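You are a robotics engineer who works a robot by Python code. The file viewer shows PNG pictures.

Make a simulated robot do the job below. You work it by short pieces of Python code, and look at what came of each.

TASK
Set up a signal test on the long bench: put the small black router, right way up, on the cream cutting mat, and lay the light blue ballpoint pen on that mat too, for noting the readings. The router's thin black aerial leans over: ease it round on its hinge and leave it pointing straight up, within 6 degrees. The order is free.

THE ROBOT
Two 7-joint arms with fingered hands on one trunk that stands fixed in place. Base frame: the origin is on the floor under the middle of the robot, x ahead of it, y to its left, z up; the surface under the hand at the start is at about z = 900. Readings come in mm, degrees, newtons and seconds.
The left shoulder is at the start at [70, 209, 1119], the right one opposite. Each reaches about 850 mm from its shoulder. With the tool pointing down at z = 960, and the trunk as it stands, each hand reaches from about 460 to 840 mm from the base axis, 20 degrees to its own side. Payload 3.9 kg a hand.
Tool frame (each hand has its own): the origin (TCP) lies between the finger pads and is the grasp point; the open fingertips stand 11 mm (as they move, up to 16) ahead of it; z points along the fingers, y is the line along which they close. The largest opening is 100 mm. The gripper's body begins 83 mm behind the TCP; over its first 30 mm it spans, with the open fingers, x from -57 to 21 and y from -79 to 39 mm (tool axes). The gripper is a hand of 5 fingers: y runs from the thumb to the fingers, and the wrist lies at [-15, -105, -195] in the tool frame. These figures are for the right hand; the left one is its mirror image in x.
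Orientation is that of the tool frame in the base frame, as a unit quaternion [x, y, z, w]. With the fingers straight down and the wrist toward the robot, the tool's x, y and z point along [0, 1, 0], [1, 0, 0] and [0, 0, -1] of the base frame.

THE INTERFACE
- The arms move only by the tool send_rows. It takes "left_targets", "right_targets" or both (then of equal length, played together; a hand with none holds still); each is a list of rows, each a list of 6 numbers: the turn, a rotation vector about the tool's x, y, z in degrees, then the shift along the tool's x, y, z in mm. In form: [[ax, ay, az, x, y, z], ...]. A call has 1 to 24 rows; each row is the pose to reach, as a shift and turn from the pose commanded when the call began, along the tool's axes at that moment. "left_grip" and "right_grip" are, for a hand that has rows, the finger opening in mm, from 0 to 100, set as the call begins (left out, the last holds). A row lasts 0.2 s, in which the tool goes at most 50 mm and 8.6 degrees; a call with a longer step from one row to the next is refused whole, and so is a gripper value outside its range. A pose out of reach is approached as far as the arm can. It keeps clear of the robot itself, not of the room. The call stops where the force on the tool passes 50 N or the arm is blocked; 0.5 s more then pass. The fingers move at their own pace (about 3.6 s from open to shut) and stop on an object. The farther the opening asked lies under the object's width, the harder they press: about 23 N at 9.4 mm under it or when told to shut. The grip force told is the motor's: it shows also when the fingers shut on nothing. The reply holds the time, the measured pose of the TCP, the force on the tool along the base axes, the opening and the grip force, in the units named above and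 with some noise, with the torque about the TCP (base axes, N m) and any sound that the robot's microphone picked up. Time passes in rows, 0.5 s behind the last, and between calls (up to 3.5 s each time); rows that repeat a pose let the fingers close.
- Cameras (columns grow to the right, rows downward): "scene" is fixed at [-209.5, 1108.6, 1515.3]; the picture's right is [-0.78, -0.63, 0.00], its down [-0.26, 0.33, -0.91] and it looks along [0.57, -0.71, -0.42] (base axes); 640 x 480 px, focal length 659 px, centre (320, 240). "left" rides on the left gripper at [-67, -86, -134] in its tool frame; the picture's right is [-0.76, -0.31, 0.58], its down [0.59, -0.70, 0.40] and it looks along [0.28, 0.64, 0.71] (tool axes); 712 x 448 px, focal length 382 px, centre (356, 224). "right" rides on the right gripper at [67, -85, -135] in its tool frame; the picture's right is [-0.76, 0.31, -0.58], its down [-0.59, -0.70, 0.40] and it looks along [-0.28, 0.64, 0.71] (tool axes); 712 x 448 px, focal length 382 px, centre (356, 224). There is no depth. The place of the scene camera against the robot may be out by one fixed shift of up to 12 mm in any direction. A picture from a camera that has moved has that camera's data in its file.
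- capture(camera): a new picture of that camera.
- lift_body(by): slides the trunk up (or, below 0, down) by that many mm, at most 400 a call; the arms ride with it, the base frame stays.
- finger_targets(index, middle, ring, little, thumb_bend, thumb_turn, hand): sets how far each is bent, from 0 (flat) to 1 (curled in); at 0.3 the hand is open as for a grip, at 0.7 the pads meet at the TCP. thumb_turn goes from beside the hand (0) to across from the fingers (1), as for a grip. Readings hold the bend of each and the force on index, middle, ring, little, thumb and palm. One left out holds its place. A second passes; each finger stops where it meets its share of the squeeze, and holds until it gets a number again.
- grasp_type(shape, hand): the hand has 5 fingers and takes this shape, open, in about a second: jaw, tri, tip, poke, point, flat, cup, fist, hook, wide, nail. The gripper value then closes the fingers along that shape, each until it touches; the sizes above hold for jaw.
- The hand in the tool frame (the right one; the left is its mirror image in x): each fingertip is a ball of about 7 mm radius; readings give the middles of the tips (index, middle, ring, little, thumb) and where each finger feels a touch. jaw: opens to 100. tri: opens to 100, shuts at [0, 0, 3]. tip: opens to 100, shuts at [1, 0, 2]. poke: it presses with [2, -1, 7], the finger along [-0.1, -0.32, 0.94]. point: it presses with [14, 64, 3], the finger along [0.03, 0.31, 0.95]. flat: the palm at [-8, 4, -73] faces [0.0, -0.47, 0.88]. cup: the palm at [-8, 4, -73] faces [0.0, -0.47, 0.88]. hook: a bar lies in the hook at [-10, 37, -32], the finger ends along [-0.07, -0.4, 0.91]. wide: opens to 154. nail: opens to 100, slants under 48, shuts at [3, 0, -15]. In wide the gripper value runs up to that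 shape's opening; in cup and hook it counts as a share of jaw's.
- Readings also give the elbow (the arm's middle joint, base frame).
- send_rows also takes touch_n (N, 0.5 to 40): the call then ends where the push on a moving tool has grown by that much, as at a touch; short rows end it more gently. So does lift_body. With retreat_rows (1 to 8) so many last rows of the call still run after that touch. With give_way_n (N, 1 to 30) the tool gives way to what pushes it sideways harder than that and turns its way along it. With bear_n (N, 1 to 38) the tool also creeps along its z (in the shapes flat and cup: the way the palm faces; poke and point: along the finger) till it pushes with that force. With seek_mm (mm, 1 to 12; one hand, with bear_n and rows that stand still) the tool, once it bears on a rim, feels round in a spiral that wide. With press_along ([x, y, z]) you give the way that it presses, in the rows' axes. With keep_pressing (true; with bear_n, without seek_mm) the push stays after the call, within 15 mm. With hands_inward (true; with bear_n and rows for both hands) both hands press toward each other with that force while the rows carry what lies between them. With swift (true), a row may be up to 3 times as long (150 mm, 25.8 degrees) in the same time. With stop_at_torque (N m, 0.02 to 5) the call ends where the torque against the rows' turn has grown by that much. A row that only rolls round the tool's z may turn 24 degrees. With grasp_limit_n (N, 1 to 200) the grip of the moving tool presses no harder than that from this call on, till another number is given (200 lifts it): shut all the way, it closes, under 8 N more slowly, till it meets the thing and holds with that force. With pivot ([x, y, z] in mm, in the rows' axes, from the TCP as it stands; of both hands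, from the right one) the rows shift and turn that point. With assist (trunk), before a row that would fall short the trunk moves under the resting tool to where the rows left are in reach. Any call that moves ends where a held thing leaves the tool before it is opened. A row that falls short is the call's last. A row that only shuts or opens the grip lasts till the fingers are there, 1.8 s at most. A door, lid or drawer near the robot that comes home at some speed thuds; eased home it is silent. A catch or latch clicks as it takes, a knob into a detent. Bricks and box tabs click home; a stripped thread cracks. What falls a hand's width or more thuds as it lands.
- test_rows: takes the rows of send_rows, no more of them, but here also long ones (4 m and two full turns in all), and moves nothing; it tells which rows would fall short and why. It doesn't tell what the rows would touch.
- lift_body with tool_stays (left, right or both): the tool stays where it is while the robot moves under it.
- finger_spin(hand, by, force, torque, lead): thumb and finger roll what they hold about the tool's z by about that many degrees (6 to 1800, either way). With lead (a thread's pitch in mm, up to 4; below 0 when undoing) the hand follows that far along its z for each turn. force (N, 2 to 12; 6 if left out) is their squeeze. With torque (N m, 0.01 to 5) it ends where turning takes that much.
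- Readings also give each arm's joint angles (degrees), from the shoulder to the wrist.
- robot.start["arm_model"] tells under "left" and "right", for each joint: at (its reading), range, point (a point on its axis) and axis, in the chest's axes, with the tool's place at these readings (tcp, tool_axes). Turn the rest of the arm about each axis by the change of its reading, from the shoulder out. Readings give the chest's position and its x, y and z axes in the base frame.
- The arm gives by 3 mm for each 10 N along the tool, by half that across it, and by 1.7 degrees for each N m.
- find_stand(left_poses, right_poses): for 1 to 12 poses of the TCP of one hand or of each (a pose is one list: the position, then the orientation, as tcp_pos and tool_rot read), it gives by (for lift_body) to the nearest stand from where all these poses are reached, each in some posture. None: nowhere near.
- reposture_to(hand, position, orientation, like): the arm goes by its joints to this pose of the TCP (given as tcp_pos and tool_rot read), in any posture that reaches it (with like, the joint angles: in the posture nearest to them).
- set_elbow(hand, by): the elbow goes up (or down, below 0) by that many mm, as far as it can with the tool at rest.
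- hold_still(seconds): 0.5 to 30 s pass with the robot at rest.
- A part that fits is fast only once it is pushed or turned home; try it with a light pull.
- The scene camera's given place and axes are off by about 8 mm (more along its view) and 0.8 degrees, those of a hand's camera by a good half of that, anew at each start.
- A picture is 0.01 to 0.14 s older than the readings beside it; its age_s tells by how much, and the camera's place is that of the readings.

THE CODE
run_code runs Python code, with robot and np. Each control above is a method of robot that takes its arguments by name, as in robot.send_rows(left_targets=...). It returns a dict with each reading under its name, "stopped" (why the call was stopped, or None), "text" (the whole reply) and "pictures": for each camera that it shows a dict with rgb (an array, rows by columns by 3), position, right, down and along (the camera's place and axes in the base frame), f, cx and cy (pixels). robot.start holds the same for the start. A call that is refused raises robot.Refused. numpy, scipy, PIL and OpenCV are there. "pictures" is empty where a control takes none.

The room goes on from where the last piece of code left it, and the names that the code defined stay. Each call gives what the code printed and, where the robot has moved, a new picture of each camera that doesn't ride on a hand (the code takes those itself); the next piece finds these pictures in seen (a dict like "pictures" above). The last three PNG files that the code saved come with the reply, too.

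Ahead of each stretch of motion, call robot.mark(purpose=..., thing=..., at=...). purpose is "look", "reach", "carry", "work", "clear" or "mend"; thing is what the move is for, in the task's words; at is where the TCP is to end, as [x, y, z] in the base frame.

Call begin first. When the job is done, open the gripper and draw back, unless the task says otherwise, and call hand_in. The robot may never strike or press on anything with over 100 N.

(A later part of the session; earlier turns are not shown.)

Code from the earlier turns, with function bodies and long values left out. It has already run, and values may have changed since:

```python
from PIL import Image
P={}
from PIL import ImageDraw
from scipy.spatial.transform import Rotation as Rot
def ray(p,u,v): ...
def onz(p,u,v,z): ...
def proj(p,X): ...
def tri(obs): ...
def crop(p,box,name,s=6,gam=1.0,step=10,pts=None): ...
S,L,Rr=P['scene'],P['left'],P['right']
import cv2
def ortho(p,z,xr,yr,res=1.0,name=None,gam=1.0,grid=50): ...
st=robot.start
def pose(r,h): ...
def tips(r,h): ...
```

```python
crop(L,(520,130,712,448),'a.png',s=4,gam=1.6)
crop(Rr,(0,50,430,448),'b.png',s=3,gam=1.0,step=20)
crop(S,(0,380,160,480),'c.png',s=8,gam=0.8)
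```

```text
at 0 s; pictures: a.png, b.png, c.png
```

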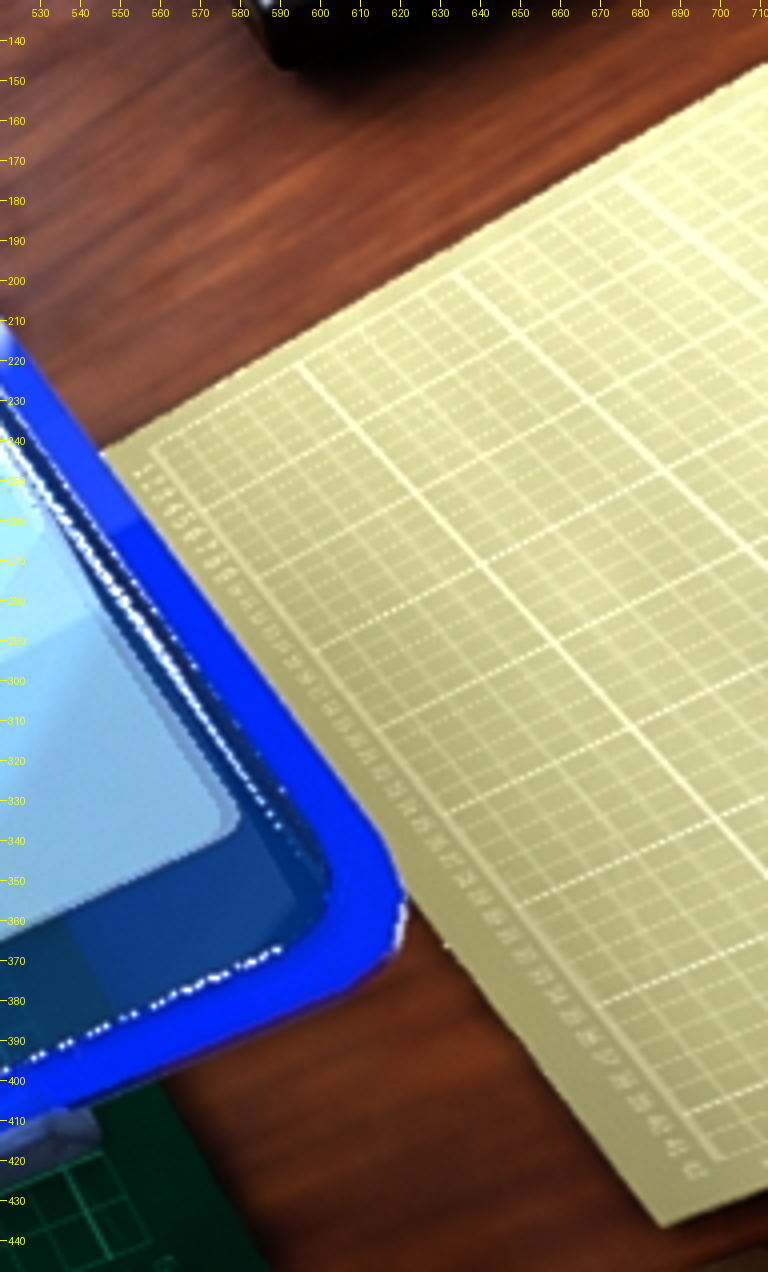

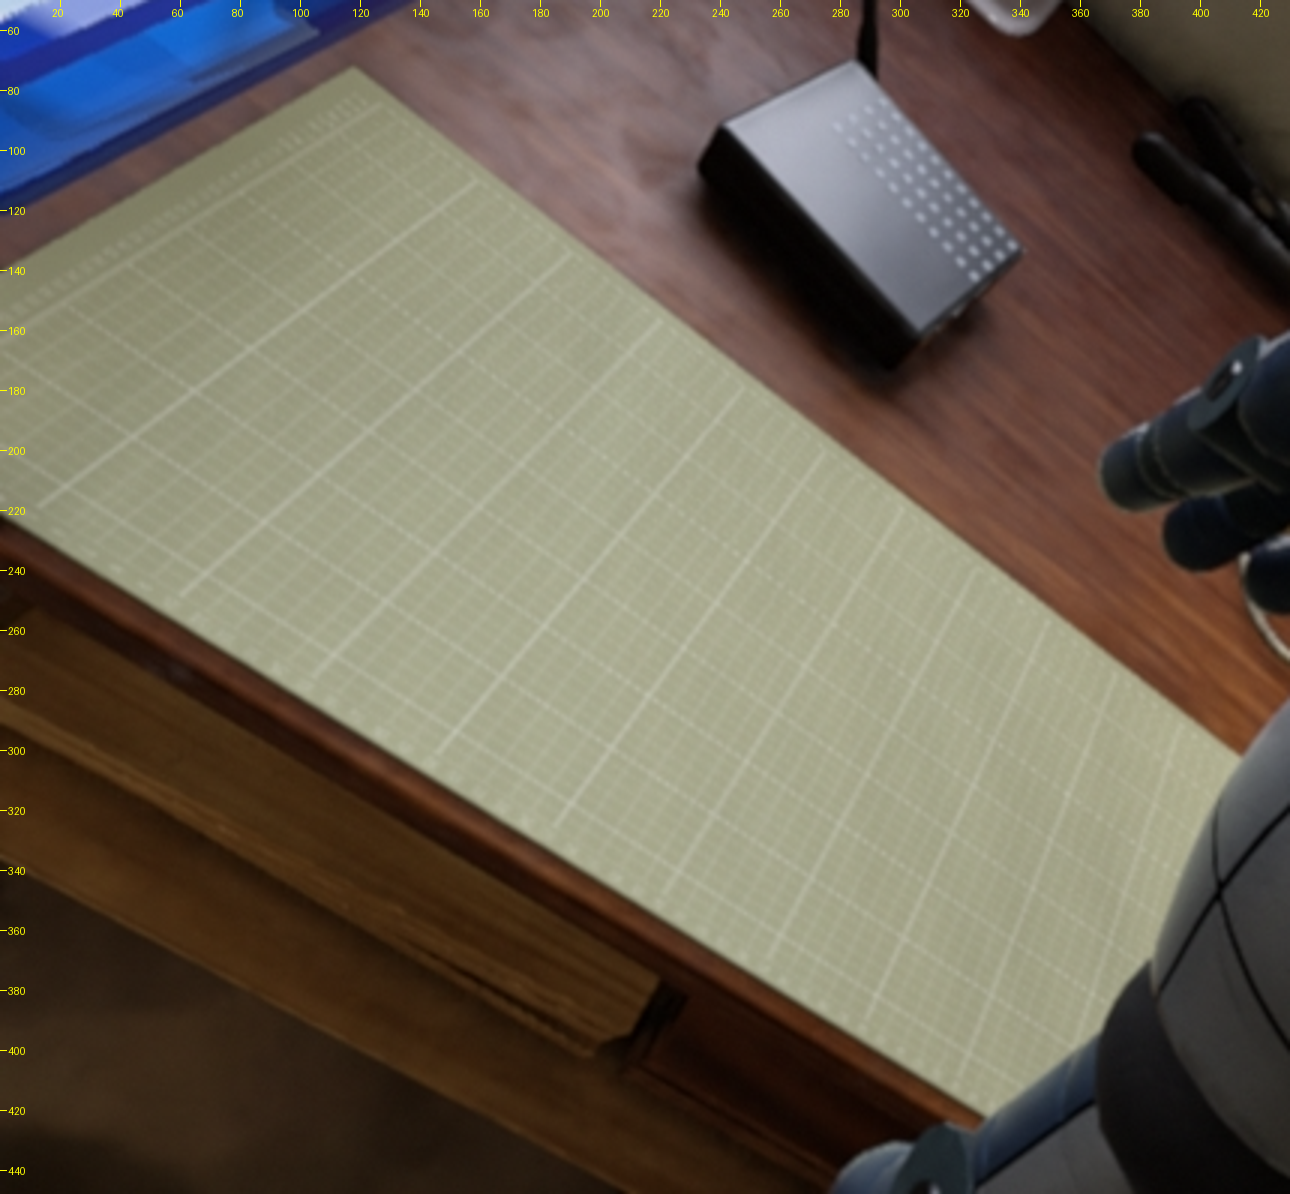

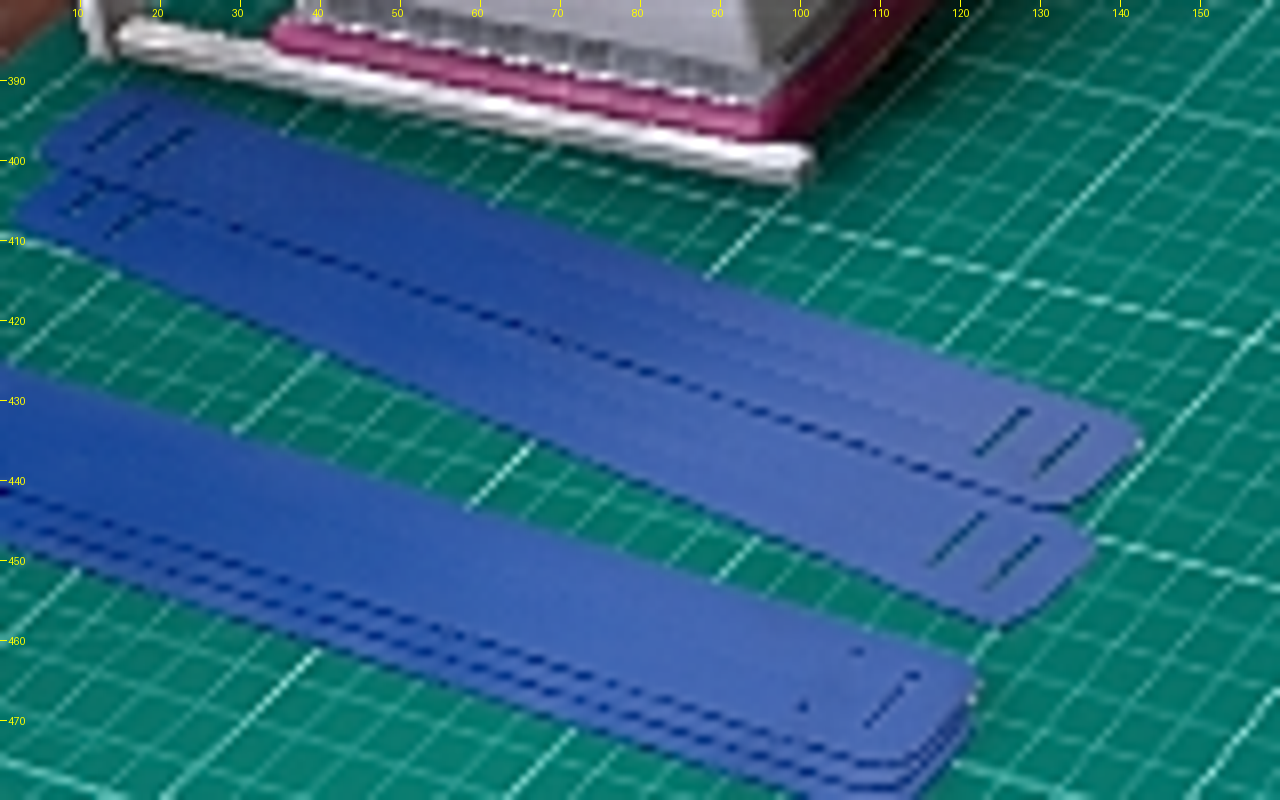

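```python
from scipy.optimize import least_squares
def corr(p,c):
    M=np.stack([p['right'],p['down'],p['along']],1)
    U,_,Vt=np.linalg.svd(M);M=U@Vt
    M2=M@Rot.from_rotvec(np.radians(c[3:6])).as_matrix()
    q=dict(p);q['position']=np.array(p['position'])+M@c[:3];q['right'],q['down'],q['along']=M2.T
    return q
free={'dFR':dict(left=(660.7,22.3),right=(337.5,131.7),scene=(257,220)),
'd4R':dict(left=(680.6,40.2),right=(324.7,142.2),scene=(270,223.3)),
'dFL':dict(left=(574.5,70.8),right=(294.3,83.5),scene=(233,234.3)),
'd4L':dict(left=(589.2,89.2),right=(279.2,92),scene=(246.5,238)),
'mNL':dict(left=(686,436.5),scene=(374,308.7)),
's1':dict(left=(239.5,413.5),scene=(111.5,467.3)),
's2':dict(left=(256,403.5),scene=(126.5,450.3)),
'tip':dict(left=(483,46.3),scene=(199.3,205))}
gridobs=[('left',0,0,557.5,242.5),('left',1,0,594.5,221),('left',2,0,634,198),('left',3,0,675,174.5),('left',0,1,699.5,421)]
for i,uv in enumerate([(126.5,84.5),(159,110),(190.5,134),(220,156.7),(248.5,179),(275,199.5),(300.5,219.5),(325,239),(349,257),(371.5,274.5),(393,291)]): gridobs.append(('right',i,0,*uv))
for i,uv in enumerate([(13,219.5),(60,248.5),(104,276),(145,302),(184,326),(220,349),(255.5,370.5)]): gridobs.append(('right',i+1,1,*uv))
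tl,tr_=tips(st,'left'),tips(st,'right')
known=[('left',tl[0],348,204.5,2),('left',tl[1],326.5,224.5,2),('left',tl[2],299,237.5,2),('right',tr_[0],379,207.3,2),('right',tr_[1],400,227.7,2),('right',tr_[2],427.8,242,2),
('scene',tl[4],350.5,161,1),('scene',tr_[4],456,132.5,1),('scene',tl[2],273,158,1)]
names=list(free)
x0=np.r_[np.zeros(18),560,300,-70,42,195,902,np.concatenate([tri([(P[c],*uv) for c,uv in free[n].items()])[0] for n in names])]
def res(x,zs=3):
    C={c:corr(P[c],x[6*i:6*i+6]) for i,c in enumerate(['scene','left','right'])}
    r=list(x[0:3]/9)+list(x[3:6]/0.6)+list(x[6:9]/4)+list(x[9:12]/0.4)+list(x[12:15]/4)+list(x[15:18]/0.4)
    gx,gy,yaw,a,w,zm=x[18:24]; e=np.array([np.cos(np.radians(yaw)),np.sin(np.radians(yaw)),0]); n=np.array([e[1],-e[0],0])
    r.append((zm-902)/zs)
    for c,i,j,u,v in gridobs: r+=list((proj(C[c],np.array([gx,gy,zm])+e*a*i+n*w*j)-[u,v])/0.8)
    for c,X,u,v,s in known: r+=list((proj(C[c],X)-[u,v])/s)
    F=dict(zip(names,x[24:].reshape(-1,3)))
    for nme in names:
        for c,uv in free[nme].items(): r+=list((proj(C[c],F[nme])-uv)/0.5)
    r+=[(F['mNL'][2]-zm)/0.3,(F['s2'][2]-zm-1)/1.5,(F['s1'][2]-zm-4)/2]
    r+=[(F[k][2]-F['dFR'][2])/0.3 for k in ['d4R','dFL','d4L']]
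    return np.array(r)
for zs in [30,2]:
    sol=least_squares(res,x0,args=(zs,));x=sol.x
    print(sol.cost,x[:18].reshape(3,6),x[18:24]);print(dict(zip(names,x[24:].reshape(-1,3))))
CC=dict(zip(['scene','left','right'],x[:18].reshape(3,6)))
print(np.round(sol.fun,1))
```

```text
16.09082619682636 [[-5.86 -0.    3.33  0.23 -0.24  0.26]
 [-8.49 -1.35  4.94 -0.43 -0.04 -0.39]
 [ 0.16 -2.53  7.28 -0.53  0.24  0.29]] [561.03 298.57 -70.46  41.69 186.95 903.25]
{'dFR': array([771.68, 138.74, 935.56]), 'd4R': array([736.2 , 132.97, 935.5 ]), 'dFL': array([756.69, 228.2 , 935.61]), 'd4L': array([721.16, 222.13, 935.57]), 'mNL': array([373.99, 248.46, 903.15]), 's1': array([403.9 , 784.19, 908.44]), 's2': array([416.86, 752.52, 905.88]), 'tip': array([ 762.38,  307.5 , 1026.3 ])}
16.19008017208636 [[-5.46 -0.13  2.08  0.21 -0.26  0.26]
 [-8.5  -1.38  5.13 -0.44 -0.04 -0.4 ]
 [ 0.19 -2.53  7.44 -0.54  0.24  0.27]] [561.32 298.72 -70.45  41.74 187.15 902.64]
{'dFR': array([772.26, 138.75, 934.97]), 'd4R': array([736.74, 132.97, 934.91]), 'dFL': array([757.22, 228.31, 935.03]), 'd4L': array([721.65, 222.23, 934.98]), 'mNL': array([374.09, 248.51, 902.55]), 's1': array([403.93, 784.76, 907.9 ]), 's2': array([416.9 , 753.05, 905.34]), 'tip': array([ 762.86,  307.7 , 1025.87])}
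[-0.6 -0.   0.2  0.3 -0.4  0.4 -2.1 -0.3  1.3 -1.1 -0.1 -1.   0.  -0.6
  1.9 -1.4  0.6  0.7  0.3  0.4 -0.4 -0.1  0.1 -0.8  0.7  0.   0.1  0.3
 -0.   0.4 -0.3  0.6 -0.3  0.  -0.1  0.1  0.3 -0.4 -0.2  0.1  0.3  0.3
  0.3  0.4 -0.1 -0.3  0.2 -0.3  0.3 -0.2  0.7 -0.6  0.1 -0.3  0.4 -0.1
  0.2  0.3 -0.2  0.2 -0.1  0.9 -0.5 -0.4 -0.7 -0.1 -0.6 -0.2 -0.7 -0.3
  0.1  0.1 -0.1 -0.2 -0.7 -0.3  0.4  0.4  0.  -0.4  1.1  0.2  0.1  0.2
  0.  -0.1 -0.2 -0.3  0.   0.1  0.2  0.3 -0.6  0.3 -0.4 -0.  -0.3 -0.4
  0.5 -0.4  0.3 -0.5  0.1  0.1  0.5  0.3 -0.4 -0.2  0.2  0.  -1.   0.4
  0.2 -0.2 -0.   0.5  0.  -0.2  0.3 -0.2 -0.3  0.4  0.5 -0.3  1.1  0.6
 -0.2  0.2  0. ]
at 0 s; pictures: none, as the robot has not moved
```

```python
S,L,Rr=[corr(P[c],CC[c]) for c in ['scene','left','right']]
zt=935
print('cFL',onz(L,551.3,79.5,zt-1),onz(Rr,285,69.5,zt-1))
print('cNL',onz(L,587.5,133,zt-1),onz(Rr,240,91.5,zt-1))
print('cFR',onz(L,662.5,17,zt-1),onz(Rr,341,133.5,zt-1))
print('cNR',onz(S,290.5,227,zt-1),onz(Rr,305.5,162.5,zt-1))
print('bNL',tri([(L,591,147),(Rr,232.7,106)]),'bNR',tri([(S,291.5,241.5),(Rr,296.5,173)]))
# aerial line by plane intersection
def plane(p,a,b):
    o,d1=ray(p,*a);_,d2=ray(p,*b);n=np.cross(d1,d2);n/=np.linalg.norm(n);return n,n@o
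def line3(pl):
    N=np.array([p[0] for p in pl]);D=np.array([p[1] for p in pl])
    d=np.linalg.svd(N)[2][-1]; d*=np.sign(d[2])
    X=np.linalg.lstsq(np.vstack([N,[0,0,1]]),np.r_[D,935],rcond=None)[0]
    return X,d,N@d,N@X-D
X,d,a,b=line3([plane(S,(199.3,205),(220.3,239)),plane(L,(483,46.3),(549,74.7)),plane(Rr,(291.7,2),(289,67))])
print(X,d,a,b,np.degrees(np.arccos(d[2])),np.degrees(np.arctan2(d[1],d[0])))
print('pen',onz(S,168,385.5,909),onz(S,263,382.8,909))
print('mat',onz(S,349.3,200,902.6),onz(Rr,117.7,71.7,902.6),onz(S,374,308.7,902.6))
print('box NR rim',tri([(S,345,265),(L,621,358)]),'FR rim',tri([(S,168,235.5),(L,432,96)]))
print('lid low right',tri([(L,524,12),(Rr,340,61)]))
crop(S,(0,40,360,420),'a.png',s=3,gam=0.9,step=20)
```

```text
cFL [760.09 253.67 934.  ] [760.76 253.41 934.  ]
cNL [664.96 238.63 934.  ] [665.08 238.34 934.  ]
cFR [779.58 134.91 934.  ] [777.44 134.18 934.  ]
cNR [688.03 119.71 934.  ] [683.54 119.64 934.  ]
bNL (array([666.72, 238.42, 903.3 ]), [array([-0. , -0.1]), array([-0.1,  0. ])]) bNR (array([687.77, 119.65, 900.2 ]), [array([-0.5, -0.5]), array([-0.8,  0.9])])
[770.61 255.75 935.  ] [-0.08  0.5   0.87] [-0.  0. -0.] [ 0.   -0.01  0.01] 30.1113744559901 98.6285712730294
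pen [479.27 633.21 909.  ] [373.17 540.17 909.  ]
mat [ 732.41 -156.69  902.6 ] [561.68 316.09 902.6 ] [373.   250.11 902.6 ]
box NR rim (array([424.25, 272.25, 984.01]), [array([-0.6, -0.1]), array([1.3, 1.1])]) FR rim (array([768.42, 388.46, 986.61]), [array([-0.1, -0.2]), array([0.2, 0.3])])
lid low right (array([921.82, 257.63, 914.67]), [array([0.2, 2.2]), array([ 1.5, -0.8])])
at 0 s; pictures: a.png
```

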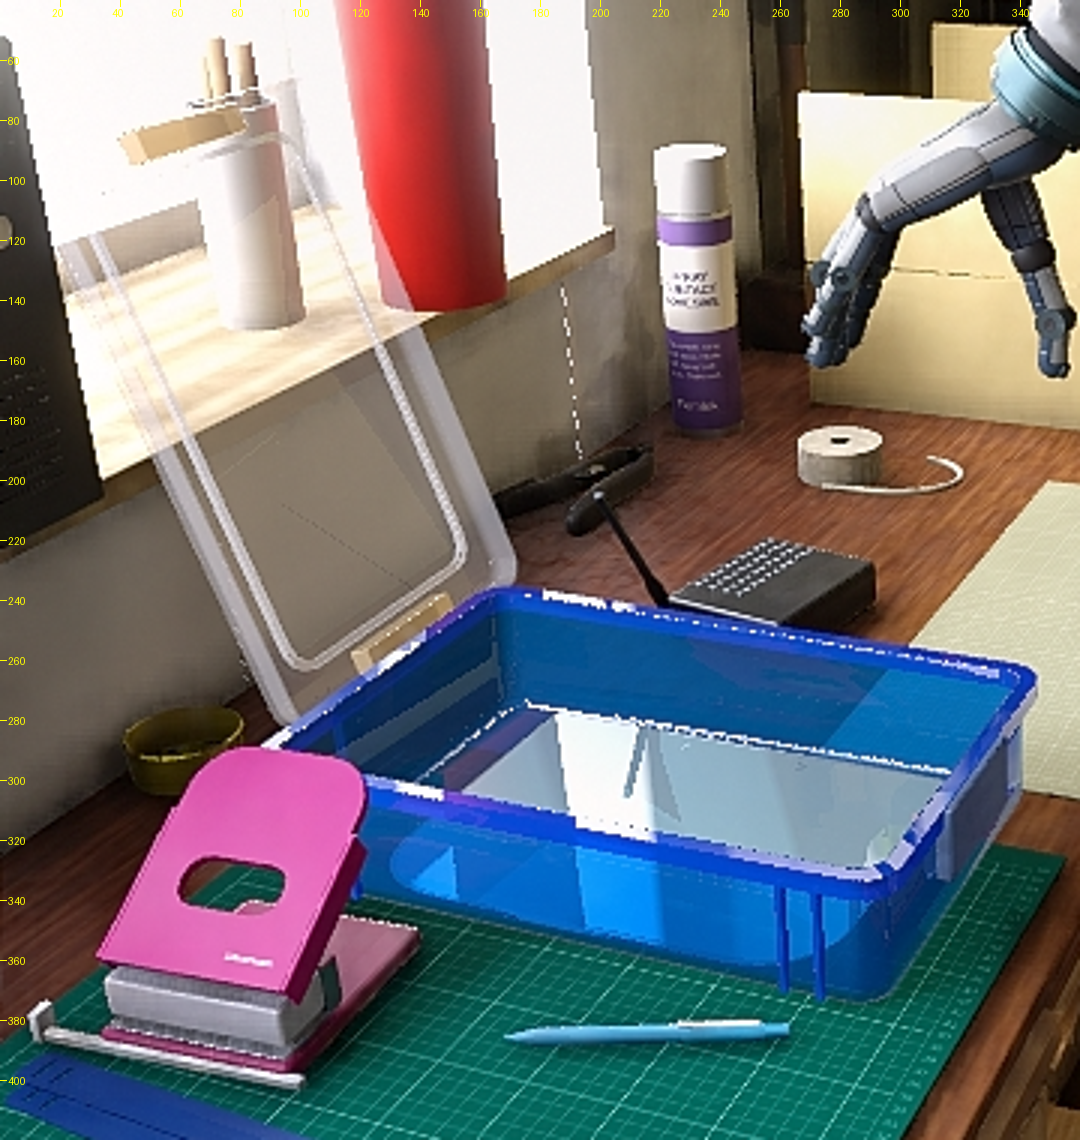

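```python
from scipy.spatial.transform import Slerp
from scipy.interpolate import CubicSpline, PchipInterpolator
def Rdown(yaw,tiltx=0,tilty=0):
    a=np.radians(yaw);y=np.array([np.cos(a),np.sin(a),0]);z=np.array([0,0,-1.]);x=np.cross(y,z)
    return np.stack([x,y,z],1)@Rot.from_rotvec(np.radians([tiltx,tilty,0])).as_matrix()
def torows(p0,R0,poses):
    return [[float(v) for v in np.r_[np.degrees(Rot.from_matrix(R0.T@R).as_rotvec()),R0.T@(np.array(p,float)-p0)]] for p,R in poses]
last=robot.start
def test(h,poses):
    p0,R0=pose(last,h)
    r=robot.test_rows(**{h+'_targets':torows(p0,R0,poses)});print(r['text'])
print('pliers',onz(S,192,214,906),onz(S,215,191,906),'tape',onz(S,320,197,902))
test('right',[((722,186.5,1010),Rdown(9)),((722,186.5,921),Rdown(9)),((722,186.5,960),Rdown(9)),((565,12,960),Rdown(19.5)),((565,12,923),Rdown(19.5)),((565,12,1000),Rdown(19.5)),((450,-120,1120),Rdown(19.5))])
test('left',[((426,480,1130),Rdown(-15)),((426,587,1020),Rdown(-48.8)),((426,587,900),Rdown(-48.8)),((426,587,1040),Rdown(-48.8)),((460,380,1040),Rdown(-55)),((505,180,1040),Rdown(-60)),((505,180,900),Rdown(-60)),((505,180,1040),Rdown(-60))])
test('left',[((426,480,1130),Rdown(70)),((426,587,1020),Rdown(131.2)),((426,587,900),Rdown(131.2))])
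print(Rdown(-70.5,-30))
test('left',[((580,150,1060),Rdown(-70.5,-30)),((585,128,1012),Rdown(-70.5,-30)),((594,105,1022),Rdown(-70.5,-15)),((603,78,1026),Rdown(-70.5,0)),((603,78,1080),Rdown(-70.5,0))])
```

```text
pliers [970.71 160.67 906.  ] [1045.11   16.91  906.  ] tape [ 805.77 -128.23  902.  ]
right hand would fall short: row 1, 2, 3 (row 1: joint 2 at its end (1 is at the shoulder); short by 47.0 mm and 2.0 degrees; another posture of the arm reaches the last pose; with assist the robot looks for a place from which the rows are in reach)
right fingertips at the last pose, as now bent (base frame): [[500.0, -97.0, 1120.0], [507.0, -112.0, 1116.0], [513.0, -128.0, 1120.0], [514.0, -144.0, 1141.0], [395.0, -140.0, 1117.0]]
every row is in reach
left fingertips at the last pose, as now bent (base frame): [[527.0, 130.0, 1039.0], [543.0, 137.0, 1035.0], [558.0, 144.0, 1039.0], [569.0, 155.0, 1060.0], [476.0, 231.0, 1036.0]]
every row is in reach
left fingertips at the last pose, as now bent (base frame): [[394.0, 633.0, 899.0], [380.0, 623.0, 895.0], [366.0, 612.0, 899.0], [357.0, 600.0, 920.0], [464.0, 544.0, 896.0]]
[[ 0.94  0.29  0.17]
 [ 0.33 -0.82 -0.47]
 [ 0.    0.5  -0.87]]
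every row is in reach
left fingertips at the last pose, as now bent (base frame): [[616.0, 25.0, 1079.0], [632.0, 28.0, 1075.0], [649.0, 33.0, 1079.0], [661.0, 42.0, 1100.0], [583.0, 133.0, 1076.0]]
at 0 s; pictures: scene
```

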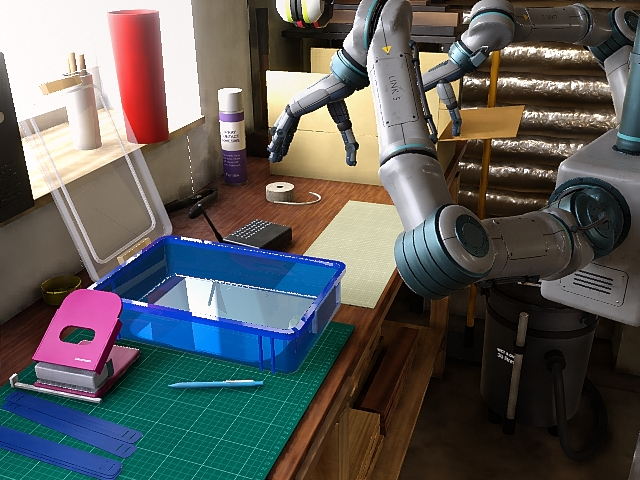

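```python
def plan(p0,R0,wps,vmax=42,wmax=7.5,ramp=2.5,nmin=2):
    # smooth path through waypoints, eased at both ends
    ps=np.array([p0]+[np.array(w[0],float) for w in wps]);Rs=Rot.from_matrix([R0]+[w[1] for w in wps])
    seg=np.maximum(np.linalg.norm(np.diff(ps,axis=0),axis=1)/vmax,np.degrees((Rs[:-1].inv()*Rs[1:]).magnitude())/wmax)+1e-3
    t=np.r_[0,np.cumsum(seg)];cs=PchipInterpolator(t,ps);sl=Slerp(t,Rs)
    tt=np.linspace(0,t[-1],600);pp=cs(tt);rr=sl(tt)
    ds=np.maximum(np.linalg.norm(np.diff(pp,axis=0),axis=1)/vmax,np.degrees((rr[:-1].inv()*rr[1:]).magnitude())/wmax)+1e-9
    s=np.r_[0,np.cumsum(ds)]
    n=nmin
    while True:
        k=np.arange(n)+0.5;w=np.minimum(1,np.minimum(k+0.3,n-k+0.3)/ramp)
        if w.sum()>=s[-1]:break
        n+=1
    tk=np.clip(np.interp(np.cumsum(w)/w.sum()*s[-1],s,tt),0,t[-1])
    return list(zip(cs(tk),sl(tk).as_matrix()))
CMD={}
def show(r,h):
    print('t',r['t'],'stopped',r['stopped'])
    for k in ['tcp_pos','tool_rot','wrist_force','torque','finger_gap','grip_force','finger forces','fingertips','joint angles','elbow']: print(' ',h,k,r.get(h+'_'+k))
    print('  chest',r.get('chest position'),{k:v for k,v in r.items() if k not in robot.start})
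def base(h): return CMD.get(h) or pose(last,h)
def send(h,poses,grip=None,quiet=False,**kw):
    global last
    assert len(poses)<=24,len(poses)
    p0,R0=base(h)
    a={h+'_targets':torows(p0,R0,poses)}
    if grip is not None:a[h+'_grip']=grip
    r=robot.send_rows(**a,**kw);last=r
    CMD[h]=None if (r['stopped'] or 'bear_n' in kw or 'give_way_n' in kw) else (np.array(poses[-1][0],float),poses[-1][1])
    if not quiet or r['stopped']: show(r,h)
    return r
def go(h,wps,grip=None,pk={},**kw): return send(h,plan(*base(h),wps,**pk),grip,**kw)
def cap(c,name=None,s=2,gam=1.0):
    p=corr(robot.capture(camera=c)['pictures'][c],CC[c])
    if name:
        im=Image.fromarray((255*(p['rgb']/255.)**gam).astype(np.uint8));im.resize((im.width*s,im.height*s),Image.LANCZOS).save(name)
    return p
Rp=Rdown(-48.8);penc=np.array([426.2,586.7,908])
above=penc+Rp[:,0]*3;above[2]=950
pl=plan(*base('left'),[((427,560,1075),Rdown(-36)),(above,Rp)])
print(len(pl),np.array([p for p,_ in pl]))
test('left',pl)
robot.mark(purpose='reach',thing='light blue ballpoint pen',at=[float(above[0]),float(above[1]),900.])
last=robot.grasp_type(shape='nail',hand='left')
r=send('left',pl,grip=22)
L1=cap('left','a.png');S1=cap('scene')
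crop(S1,(120,280,320,420),'b.png',s=6,pts=tips(last,'left'))
```

```text
13 [[ 426.4   361.86 1204.09]
 [ 426.41  388.61 1201.21]
 [ 426.44  423.22 1192.67]
 [ 426.49  454.75 1179.53]
 [ 426.56  483.07 1162.58]
 [ 426.65  508.04 1142.57]
 [ 426.76  529.53 1120.3 ]
 [ 426.88  547.4  1096.51]
 [ 427.03  562.19 1070.49]
 [ 427.43  575.09 1031.9 ]
 [ 427.93  583.34  992.02]
 [ 428.3   587.37  962.97]
 [ 428.46  588.68  950.  ]]
every row is in reach
left fingertips at the last pose, as now bent (base frame): [[460.0, 544.0, 949.0], [474.0, 553.0, 945.0], [487.0, 564.0, 949.0], [496.0, 577.0, 970.0], [390.0, 633.0, 946.0]]
t 4.0 stopped None
  left tcp_pos [427.5, 588.2, 949.5]
  left tool_rot [0.936, 0.352, 0.0, 0.0]
  left wrist_force [-1.1, 0.1, 1.2]
  left torque [0.0, 0.01, -0.01]
  left finger_gap 21.5
  left grip_force 0.1
  left finger forces [0.0, 0.0, 0.1, 0.1, 0.1, 0.1]
  left fingertips [[-3.8, 17.6, -14.5], [8.0, -11.3, -31.4], [24.5, -17.4, -41.0], [34.0, -15.5, -49.1], [-2.9, -18.8, -14.9]]
  left joint angles [125.6, 93.6, 61.8, 66.1, -26.3, -104.3, -42.4]
  left elbow [86.7, 500.4, 1112.9]
  chest [0.1, 0.5, 1119.2] {"left joints allow a turn about the tool's z of": [60.0, -160.0]}
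at 4 s; pictures: scene, a.png, b.png
```

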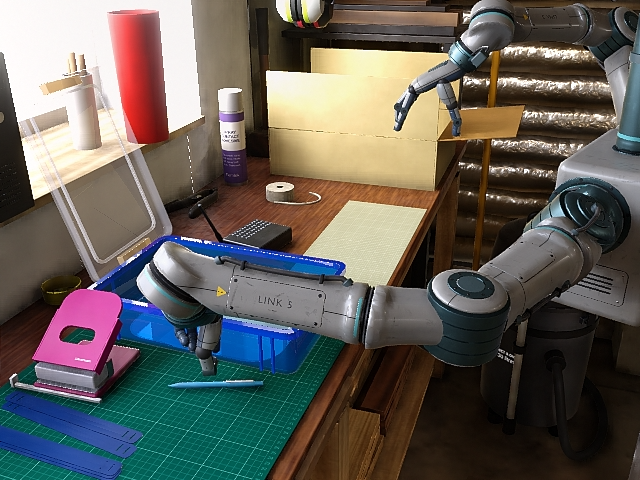

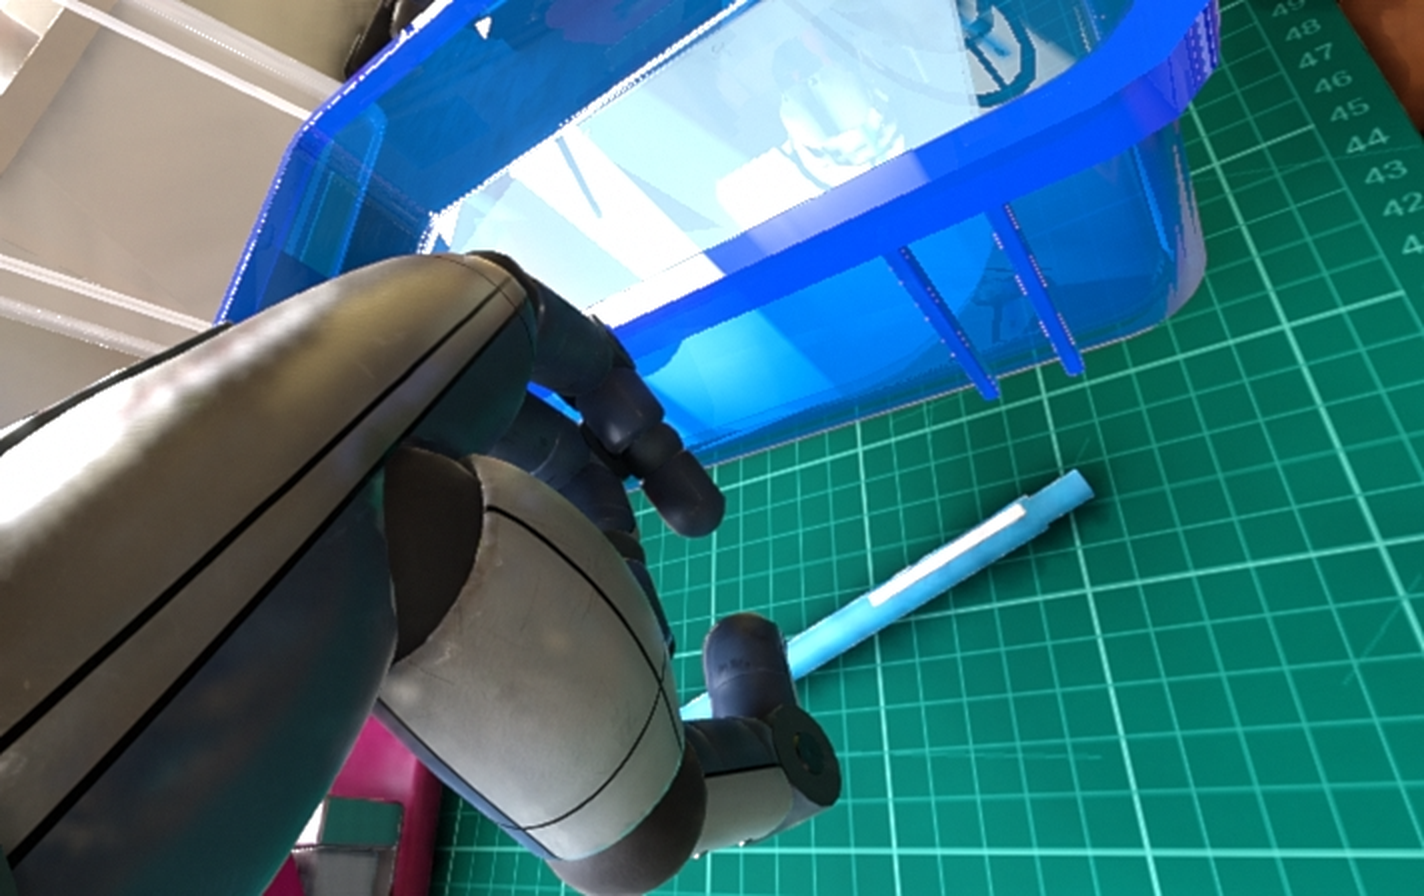

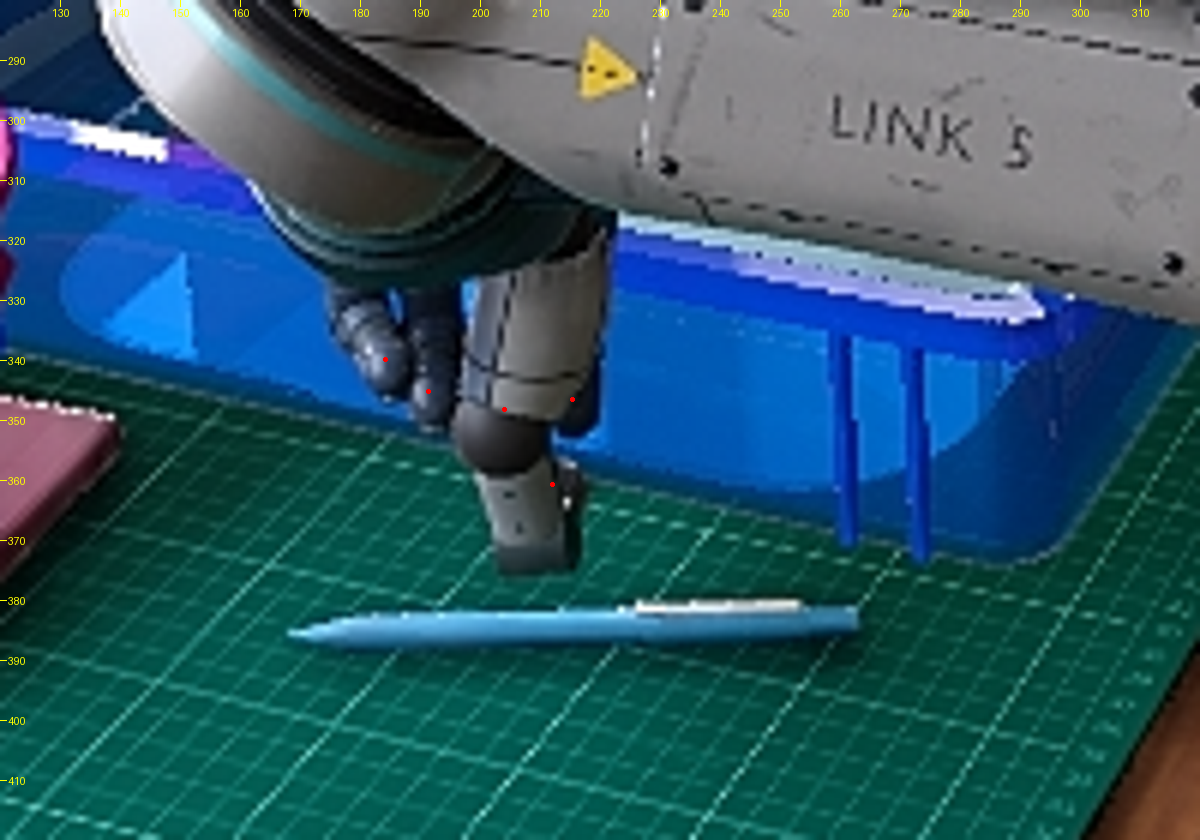

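```python
p0,R0=pose(last,'left')
print('tips',proj(L1,tips(last,'left')))
print('end',tri([(L1,542.5,241),(S,263,382.8)]),'rib',tri([(L1,494,199),(S,261.5,371)]),tri([(L1,537,187),(S,273.5,373.8)]))
for uv in [(542.5,241),(440,305),(397,329),(394,320),(399,339)]:
    X=onz(L1,*uv,908.5);print(X,R0.T@(X-p0))
for uv in [(300,176),(370,148),(440,123),(500,99)]:
    X=onz(L1,*uv,975);print('rim',X,R0.T@(X-p0))
print(tri([(L1,447,125),(S,260,336)]))
crop(L1,(300,200,560,420),'a.png',s=5,pts=list(tips(last,'left'))+[penc,(479.3,633.2,909),(373.2,540.2,909)])
```

```text
tips [[352.07 249.82]
 [323.39 312.45]
 [274.63 345.82]
 [236.73 350.31]
 [378.47 325.09]]
end (array([374.77, 541.04, 908.25]), [array([ 2.9, -2.8]), array([-1.2,  0.3])]) rib (array([402.5 , 516.31, 902.94]), [array([ 3.1, -3.3]), array([-1.5,  0.4])]) (array([382.48, 509.9 , 902.88]), [array([ 2.4, -3.2]), array([-1.1,  0.5])])
[375.75 542.59 908.5 ] [-68.98   0.21  41.  ]
[418.38 579.74 908.5 ] [-12.43   0.36  41.  ]
[439.18 596.1  908.5 ] [13.99  1.75 41.  ]
[442.28 591.97 908.5 ] [13.6   6.91 41.  ]
[436.6  600.72 908.5 ] [15.1  -3.42 41.  ]
rim [473.33 540.49 975.  ] [  3.03  66.08 -25.5 ]
rim [433.58 528.7  975.  ] [-34.64  48.76 -25.5 ]
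rim [401.74 520.81 975.  ] [-63.78  33.72 -25.5 ]
rim [379.63 514.12 975.  ] [-84.82  24.18 -25.5 ]
(array([405.22, 511.56, 963.33]), [array([ 1.6, -3.1]), array([-0.8,  0.4])])
at 4 s; pictures: a.png
```

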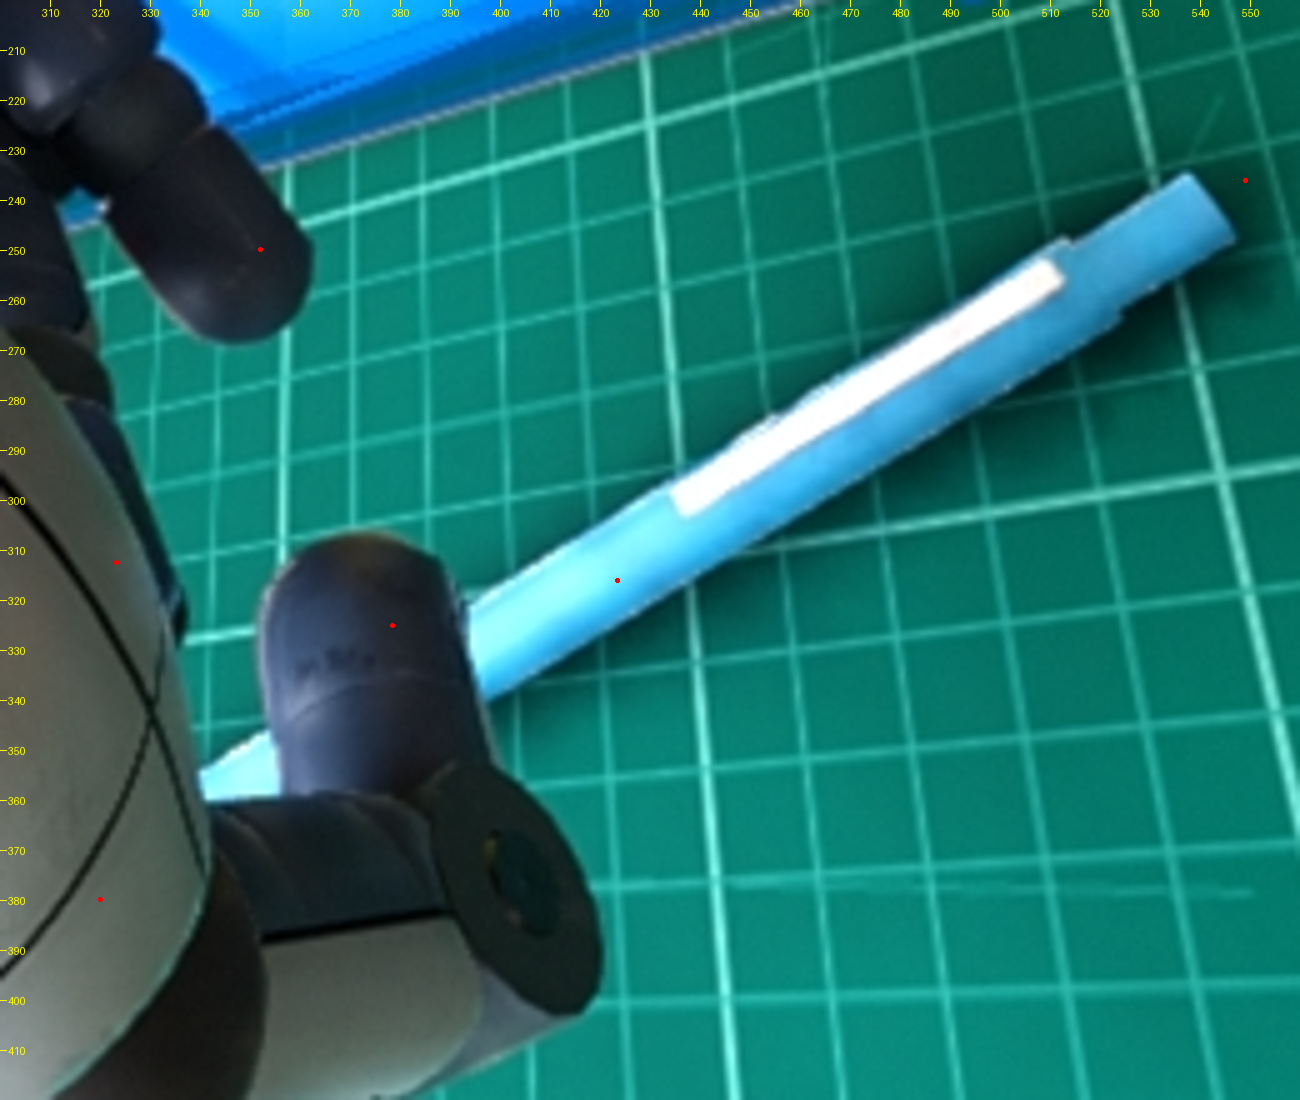

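```python
g=above+Rp[:,1]*0.8;g[2]=900.5
r=go('left',[(g,Rp)],pk=dict(vmax=16,ramp=2))
if not r['stopped']:
    r=send('left',[(g,Rp)]*4,bear_n=3)
```

```text
t 5.3 stopped None
  left tcp_pos [429.7, 588.4, 901.3]
  left tool_rot [0.935, 0.354, 0.0, 0.001]
  left wrist_force [1.0, 1.0, 0.7]
  left torque [-0.01, -0.01, -0.01]
  left finger_gap 21.5
  left grip_force 0.1
  left finger forces [1.4, 0.0, 0.0, 0.1, 0.0, 0.0]
  left fingertips [[-3.8, 17.6, -14.5], [8.0, -11.3, -31.4], [24.5, -17.4, -41.0], [34.0, -15.5, -49.1], [-2.9, -18.8, -14.9]]
  left joint angles [122.3, 93.8, 56.3, 66.1, -26.0, -95.5, -50.9]
  left elbow [84.3, 498.6, 1106.6]
  chest [0.2, 0.4, 1119.3] {'left_touch': [[-6.3, 16.8, -6.0], None, None, None, None], "left joints allow a turn about the tool's z of": [70.0, -160.0]}
t 6.3 stopped None
  left tcp_pos [429.7, 588.1, 900.9]
  left tool_rot [0.935, 0.354, 0.0, 0.001]
  left wrist_force [-0.1, 1.0, 2.2]
  left torque [-0.05, 0.0, -0.04]
  left finger_gap 22.2
  left grip_force 0.1
  left finger forces [2.6, 0.1, 0.0, 0.1, 0.0, 0.0]
  left fingertips [[-2.7, 17.5, -15.1], [8.0, -11.3, -31.4], [24.5, -17.4, -41.0], [34.0, -15.5, -49.1], [-2.9, -18.8, -14.9]]
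  left joint angles [122.3, 93.8, 56.2, 66.2, -26.0, -95.3, -51.0]
  left elbow [83.7, 499.1, 1108.5]
  chest [0.1, 0.3, 1119.2] {'left_mean force': [0.52, 0.63, 2.46], 'left_touch': [[-5.7, 16.2, -5.6], None, None, None, None], 'right_mean force': [0.26, 0.28, -0.21], "left joints allow a turn about the tool's z of": [70.0, -170.0]}
at 6 s; pictures: scene
```

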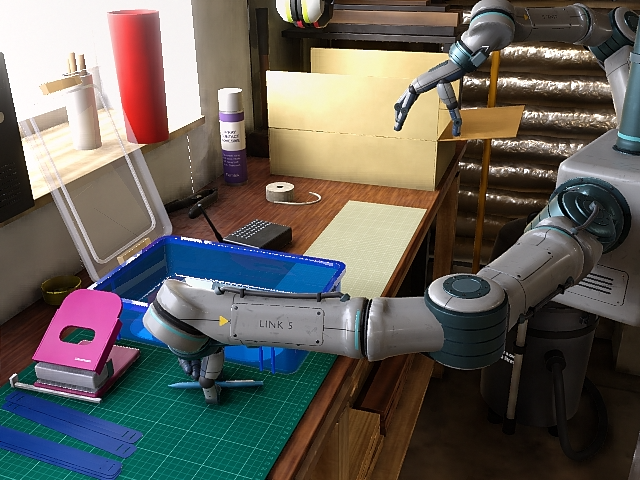

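```python
print(last['text'])
L2=cap('left','a.png');S2=cap('scene')
crop(S2,(150,340,290,420),'b.png',s=8,pts=tips(last,'left'))
```

```text
t: 6.3
left_tcp_pos: [429.7, 588.1, 900.9]
left_tool_rot: [0.935, 0.354, 0.0, 0.001]
left_wrist_force: [-0.1, 1.0, 2.2]
left_mean force: [0.52, 0.63, 2.46]
left_torque: [-0.05, 0.0, -0.04]
left_finger_gap: 22.2
left_grip_force: 0.1
left_shape: nail
left_bend: [0.72, 0.91, 0.94, 0.96, 0.48, 1.0]
left_finger forces: [2.6, 0.1, 0.0, 0.1, 0.0, 0.0]
left_fingertips: [[-2.7, 17.5, -15.1], [8.0, -11.3, -31.4], [24.5, -17.4, -41.0], [34.0, -15.5, -49.1], [-2.9, -18.8, -14.9]]
left_touch: [[-5.7, 16.2, -5.6], -, -, -, -]
left_joint angles: [122.3, 93.8, 56.2, 66.2, -26.0, -95.3, -51.0]
left_elbow: [83.7, 499.1, 1108.5]
right_tcp_pos: [432.3, 0.5, 1169.7]
right_tool_rot: [0.561, 0.828, 0.0, 0.0]
right_wrist_force: [-0.1, 0.1, 0.8]
right_mean force: [0.26, 0.28, -0.21]
right_torque: [-0.03, 0.02, -0.01]
right_finger_gap: 99.8
right_grip_force: 0.1
right_shape: jaw
right_bend: [0.3, 0.3, 0.3, 0.3, 0.3, 0.98]
right_finger forces: [0.0, 0.0, 0.1, 0.1, 0.0, 0.0]
right_fingertips: [[5.7, 54.7, -0.2], [-11.6, 57.3, 4.0], [-28.5, 56.3, -0.3], [-43.0, 52.7, -21.5], [-0.1, -58.1, 3.1]]
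right_joint angles: [147.0, 37.6, 74.6, 112.9, 85.9, 82.7, -150.5]
right_elbow: [209.1, -362.5, 1322.2]
left joints allow a turn about the tool's z of: [70.0, -170.0]
trunk travel left (down, up): [-761.0, 79.0]
chest position: [0.1, 0.3, 1119.2]
chest axes: [[1.0, 0.0, 0.0002], [0.0, 1.0, 0.0002], [-0.0002, -0.0002, 1.0]]
at 6 s; pictures: a.png, b.png
```

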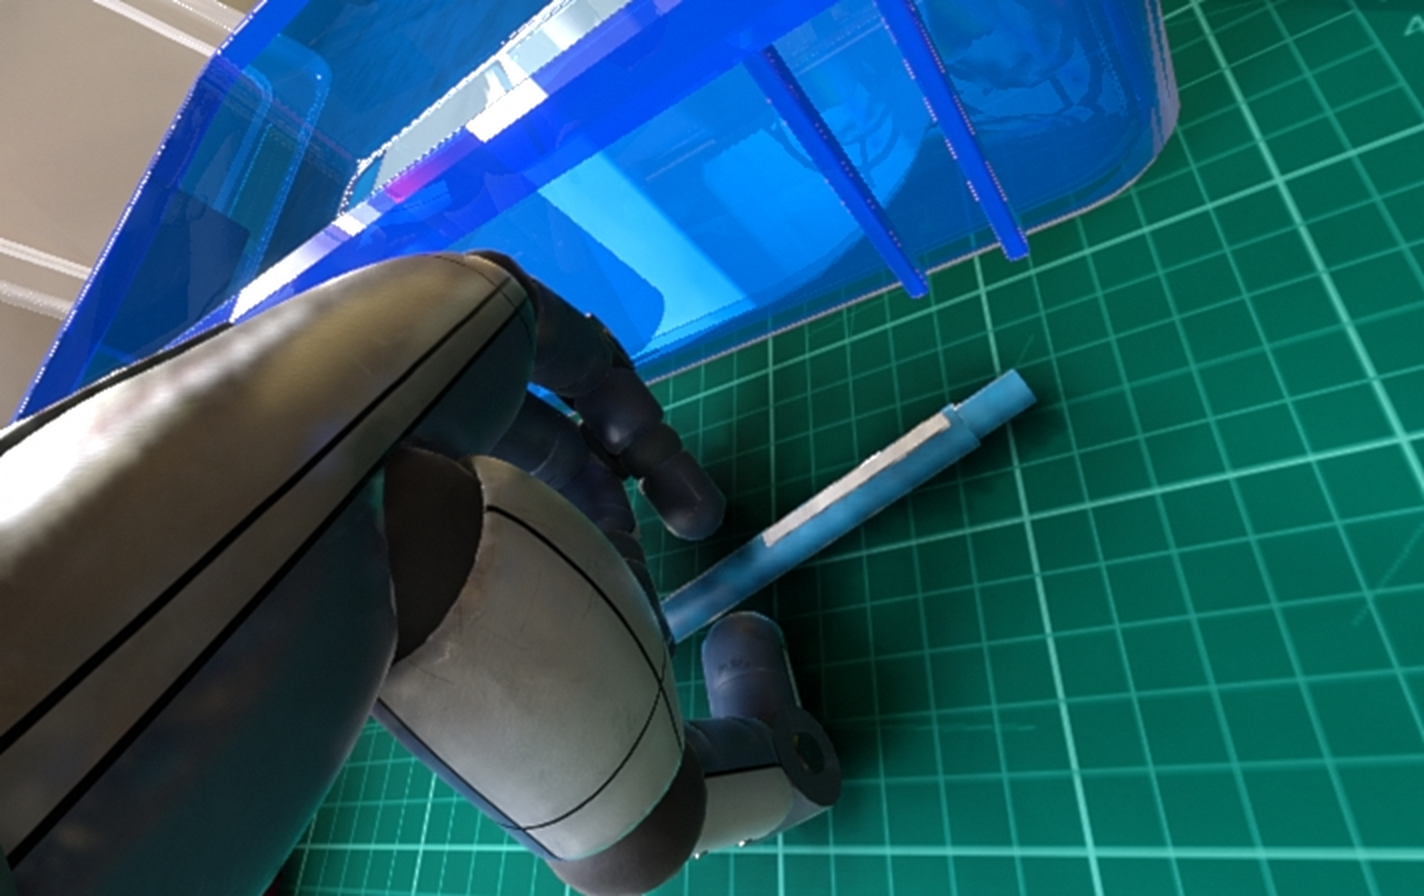

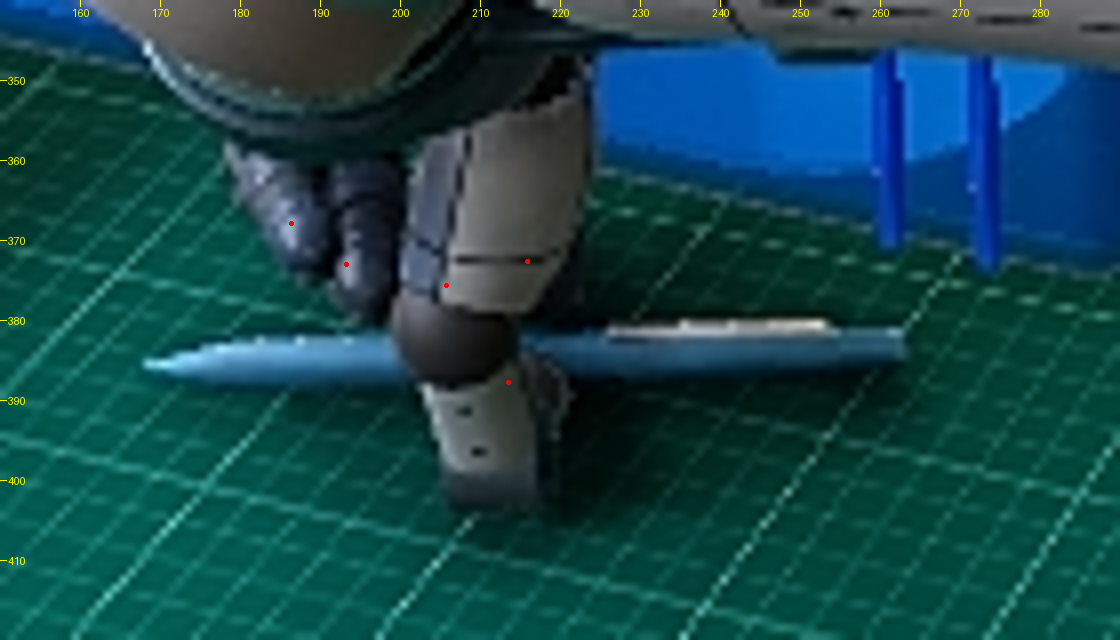

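```python
r=send('left',[base('left')]*7,grip=0,bear_n=3,grasp_limit_n=5)
L3=cap('left','a.png')
```

```text
t 9.3 stopped None
  left tcp_pos [428.0, 588.2, 898.0]
  left tool_rot [0.935, 0.354, 0.0, 0.001]
  left wrist_force [-1.0, 1.9, 3.1]
  left torque [0.02, 0.04, -0.03]
  left finger_gap 2.7
  left grip_force 5.0
  left finger forces [6.7, 0.0, 0.0, 0.0, 8.9, 0.0]
  left fingertips [[-5.1, 6.3, -15.9], [8.0, -15.8, -46.0], [22.4, -18.7, -53.5], [31.8, -17.1, -61.0], [-3.0, -12.4, -15.0]]
  left joint angles [122.3, 93.9, 56.1, 66.2, -26.1, -95.2, -51.1]
  left elbow [83.7, 499.1, 1108.5]
  chest [-0.1, 0.3, 1119.2] {'left_mean force': [-1.19, 1.38, 3.21], 'left_touch': [[-5.2, 1.8, -16.7], None, None, None, [-2.1, -6.7, -13.1]], 'right_mean force': [0.02, 0.3, -0.11], "left joints allow a turn about the tool's z of": [70.0, -170.0]}
at 9 s; pictures: scene, a.png
```

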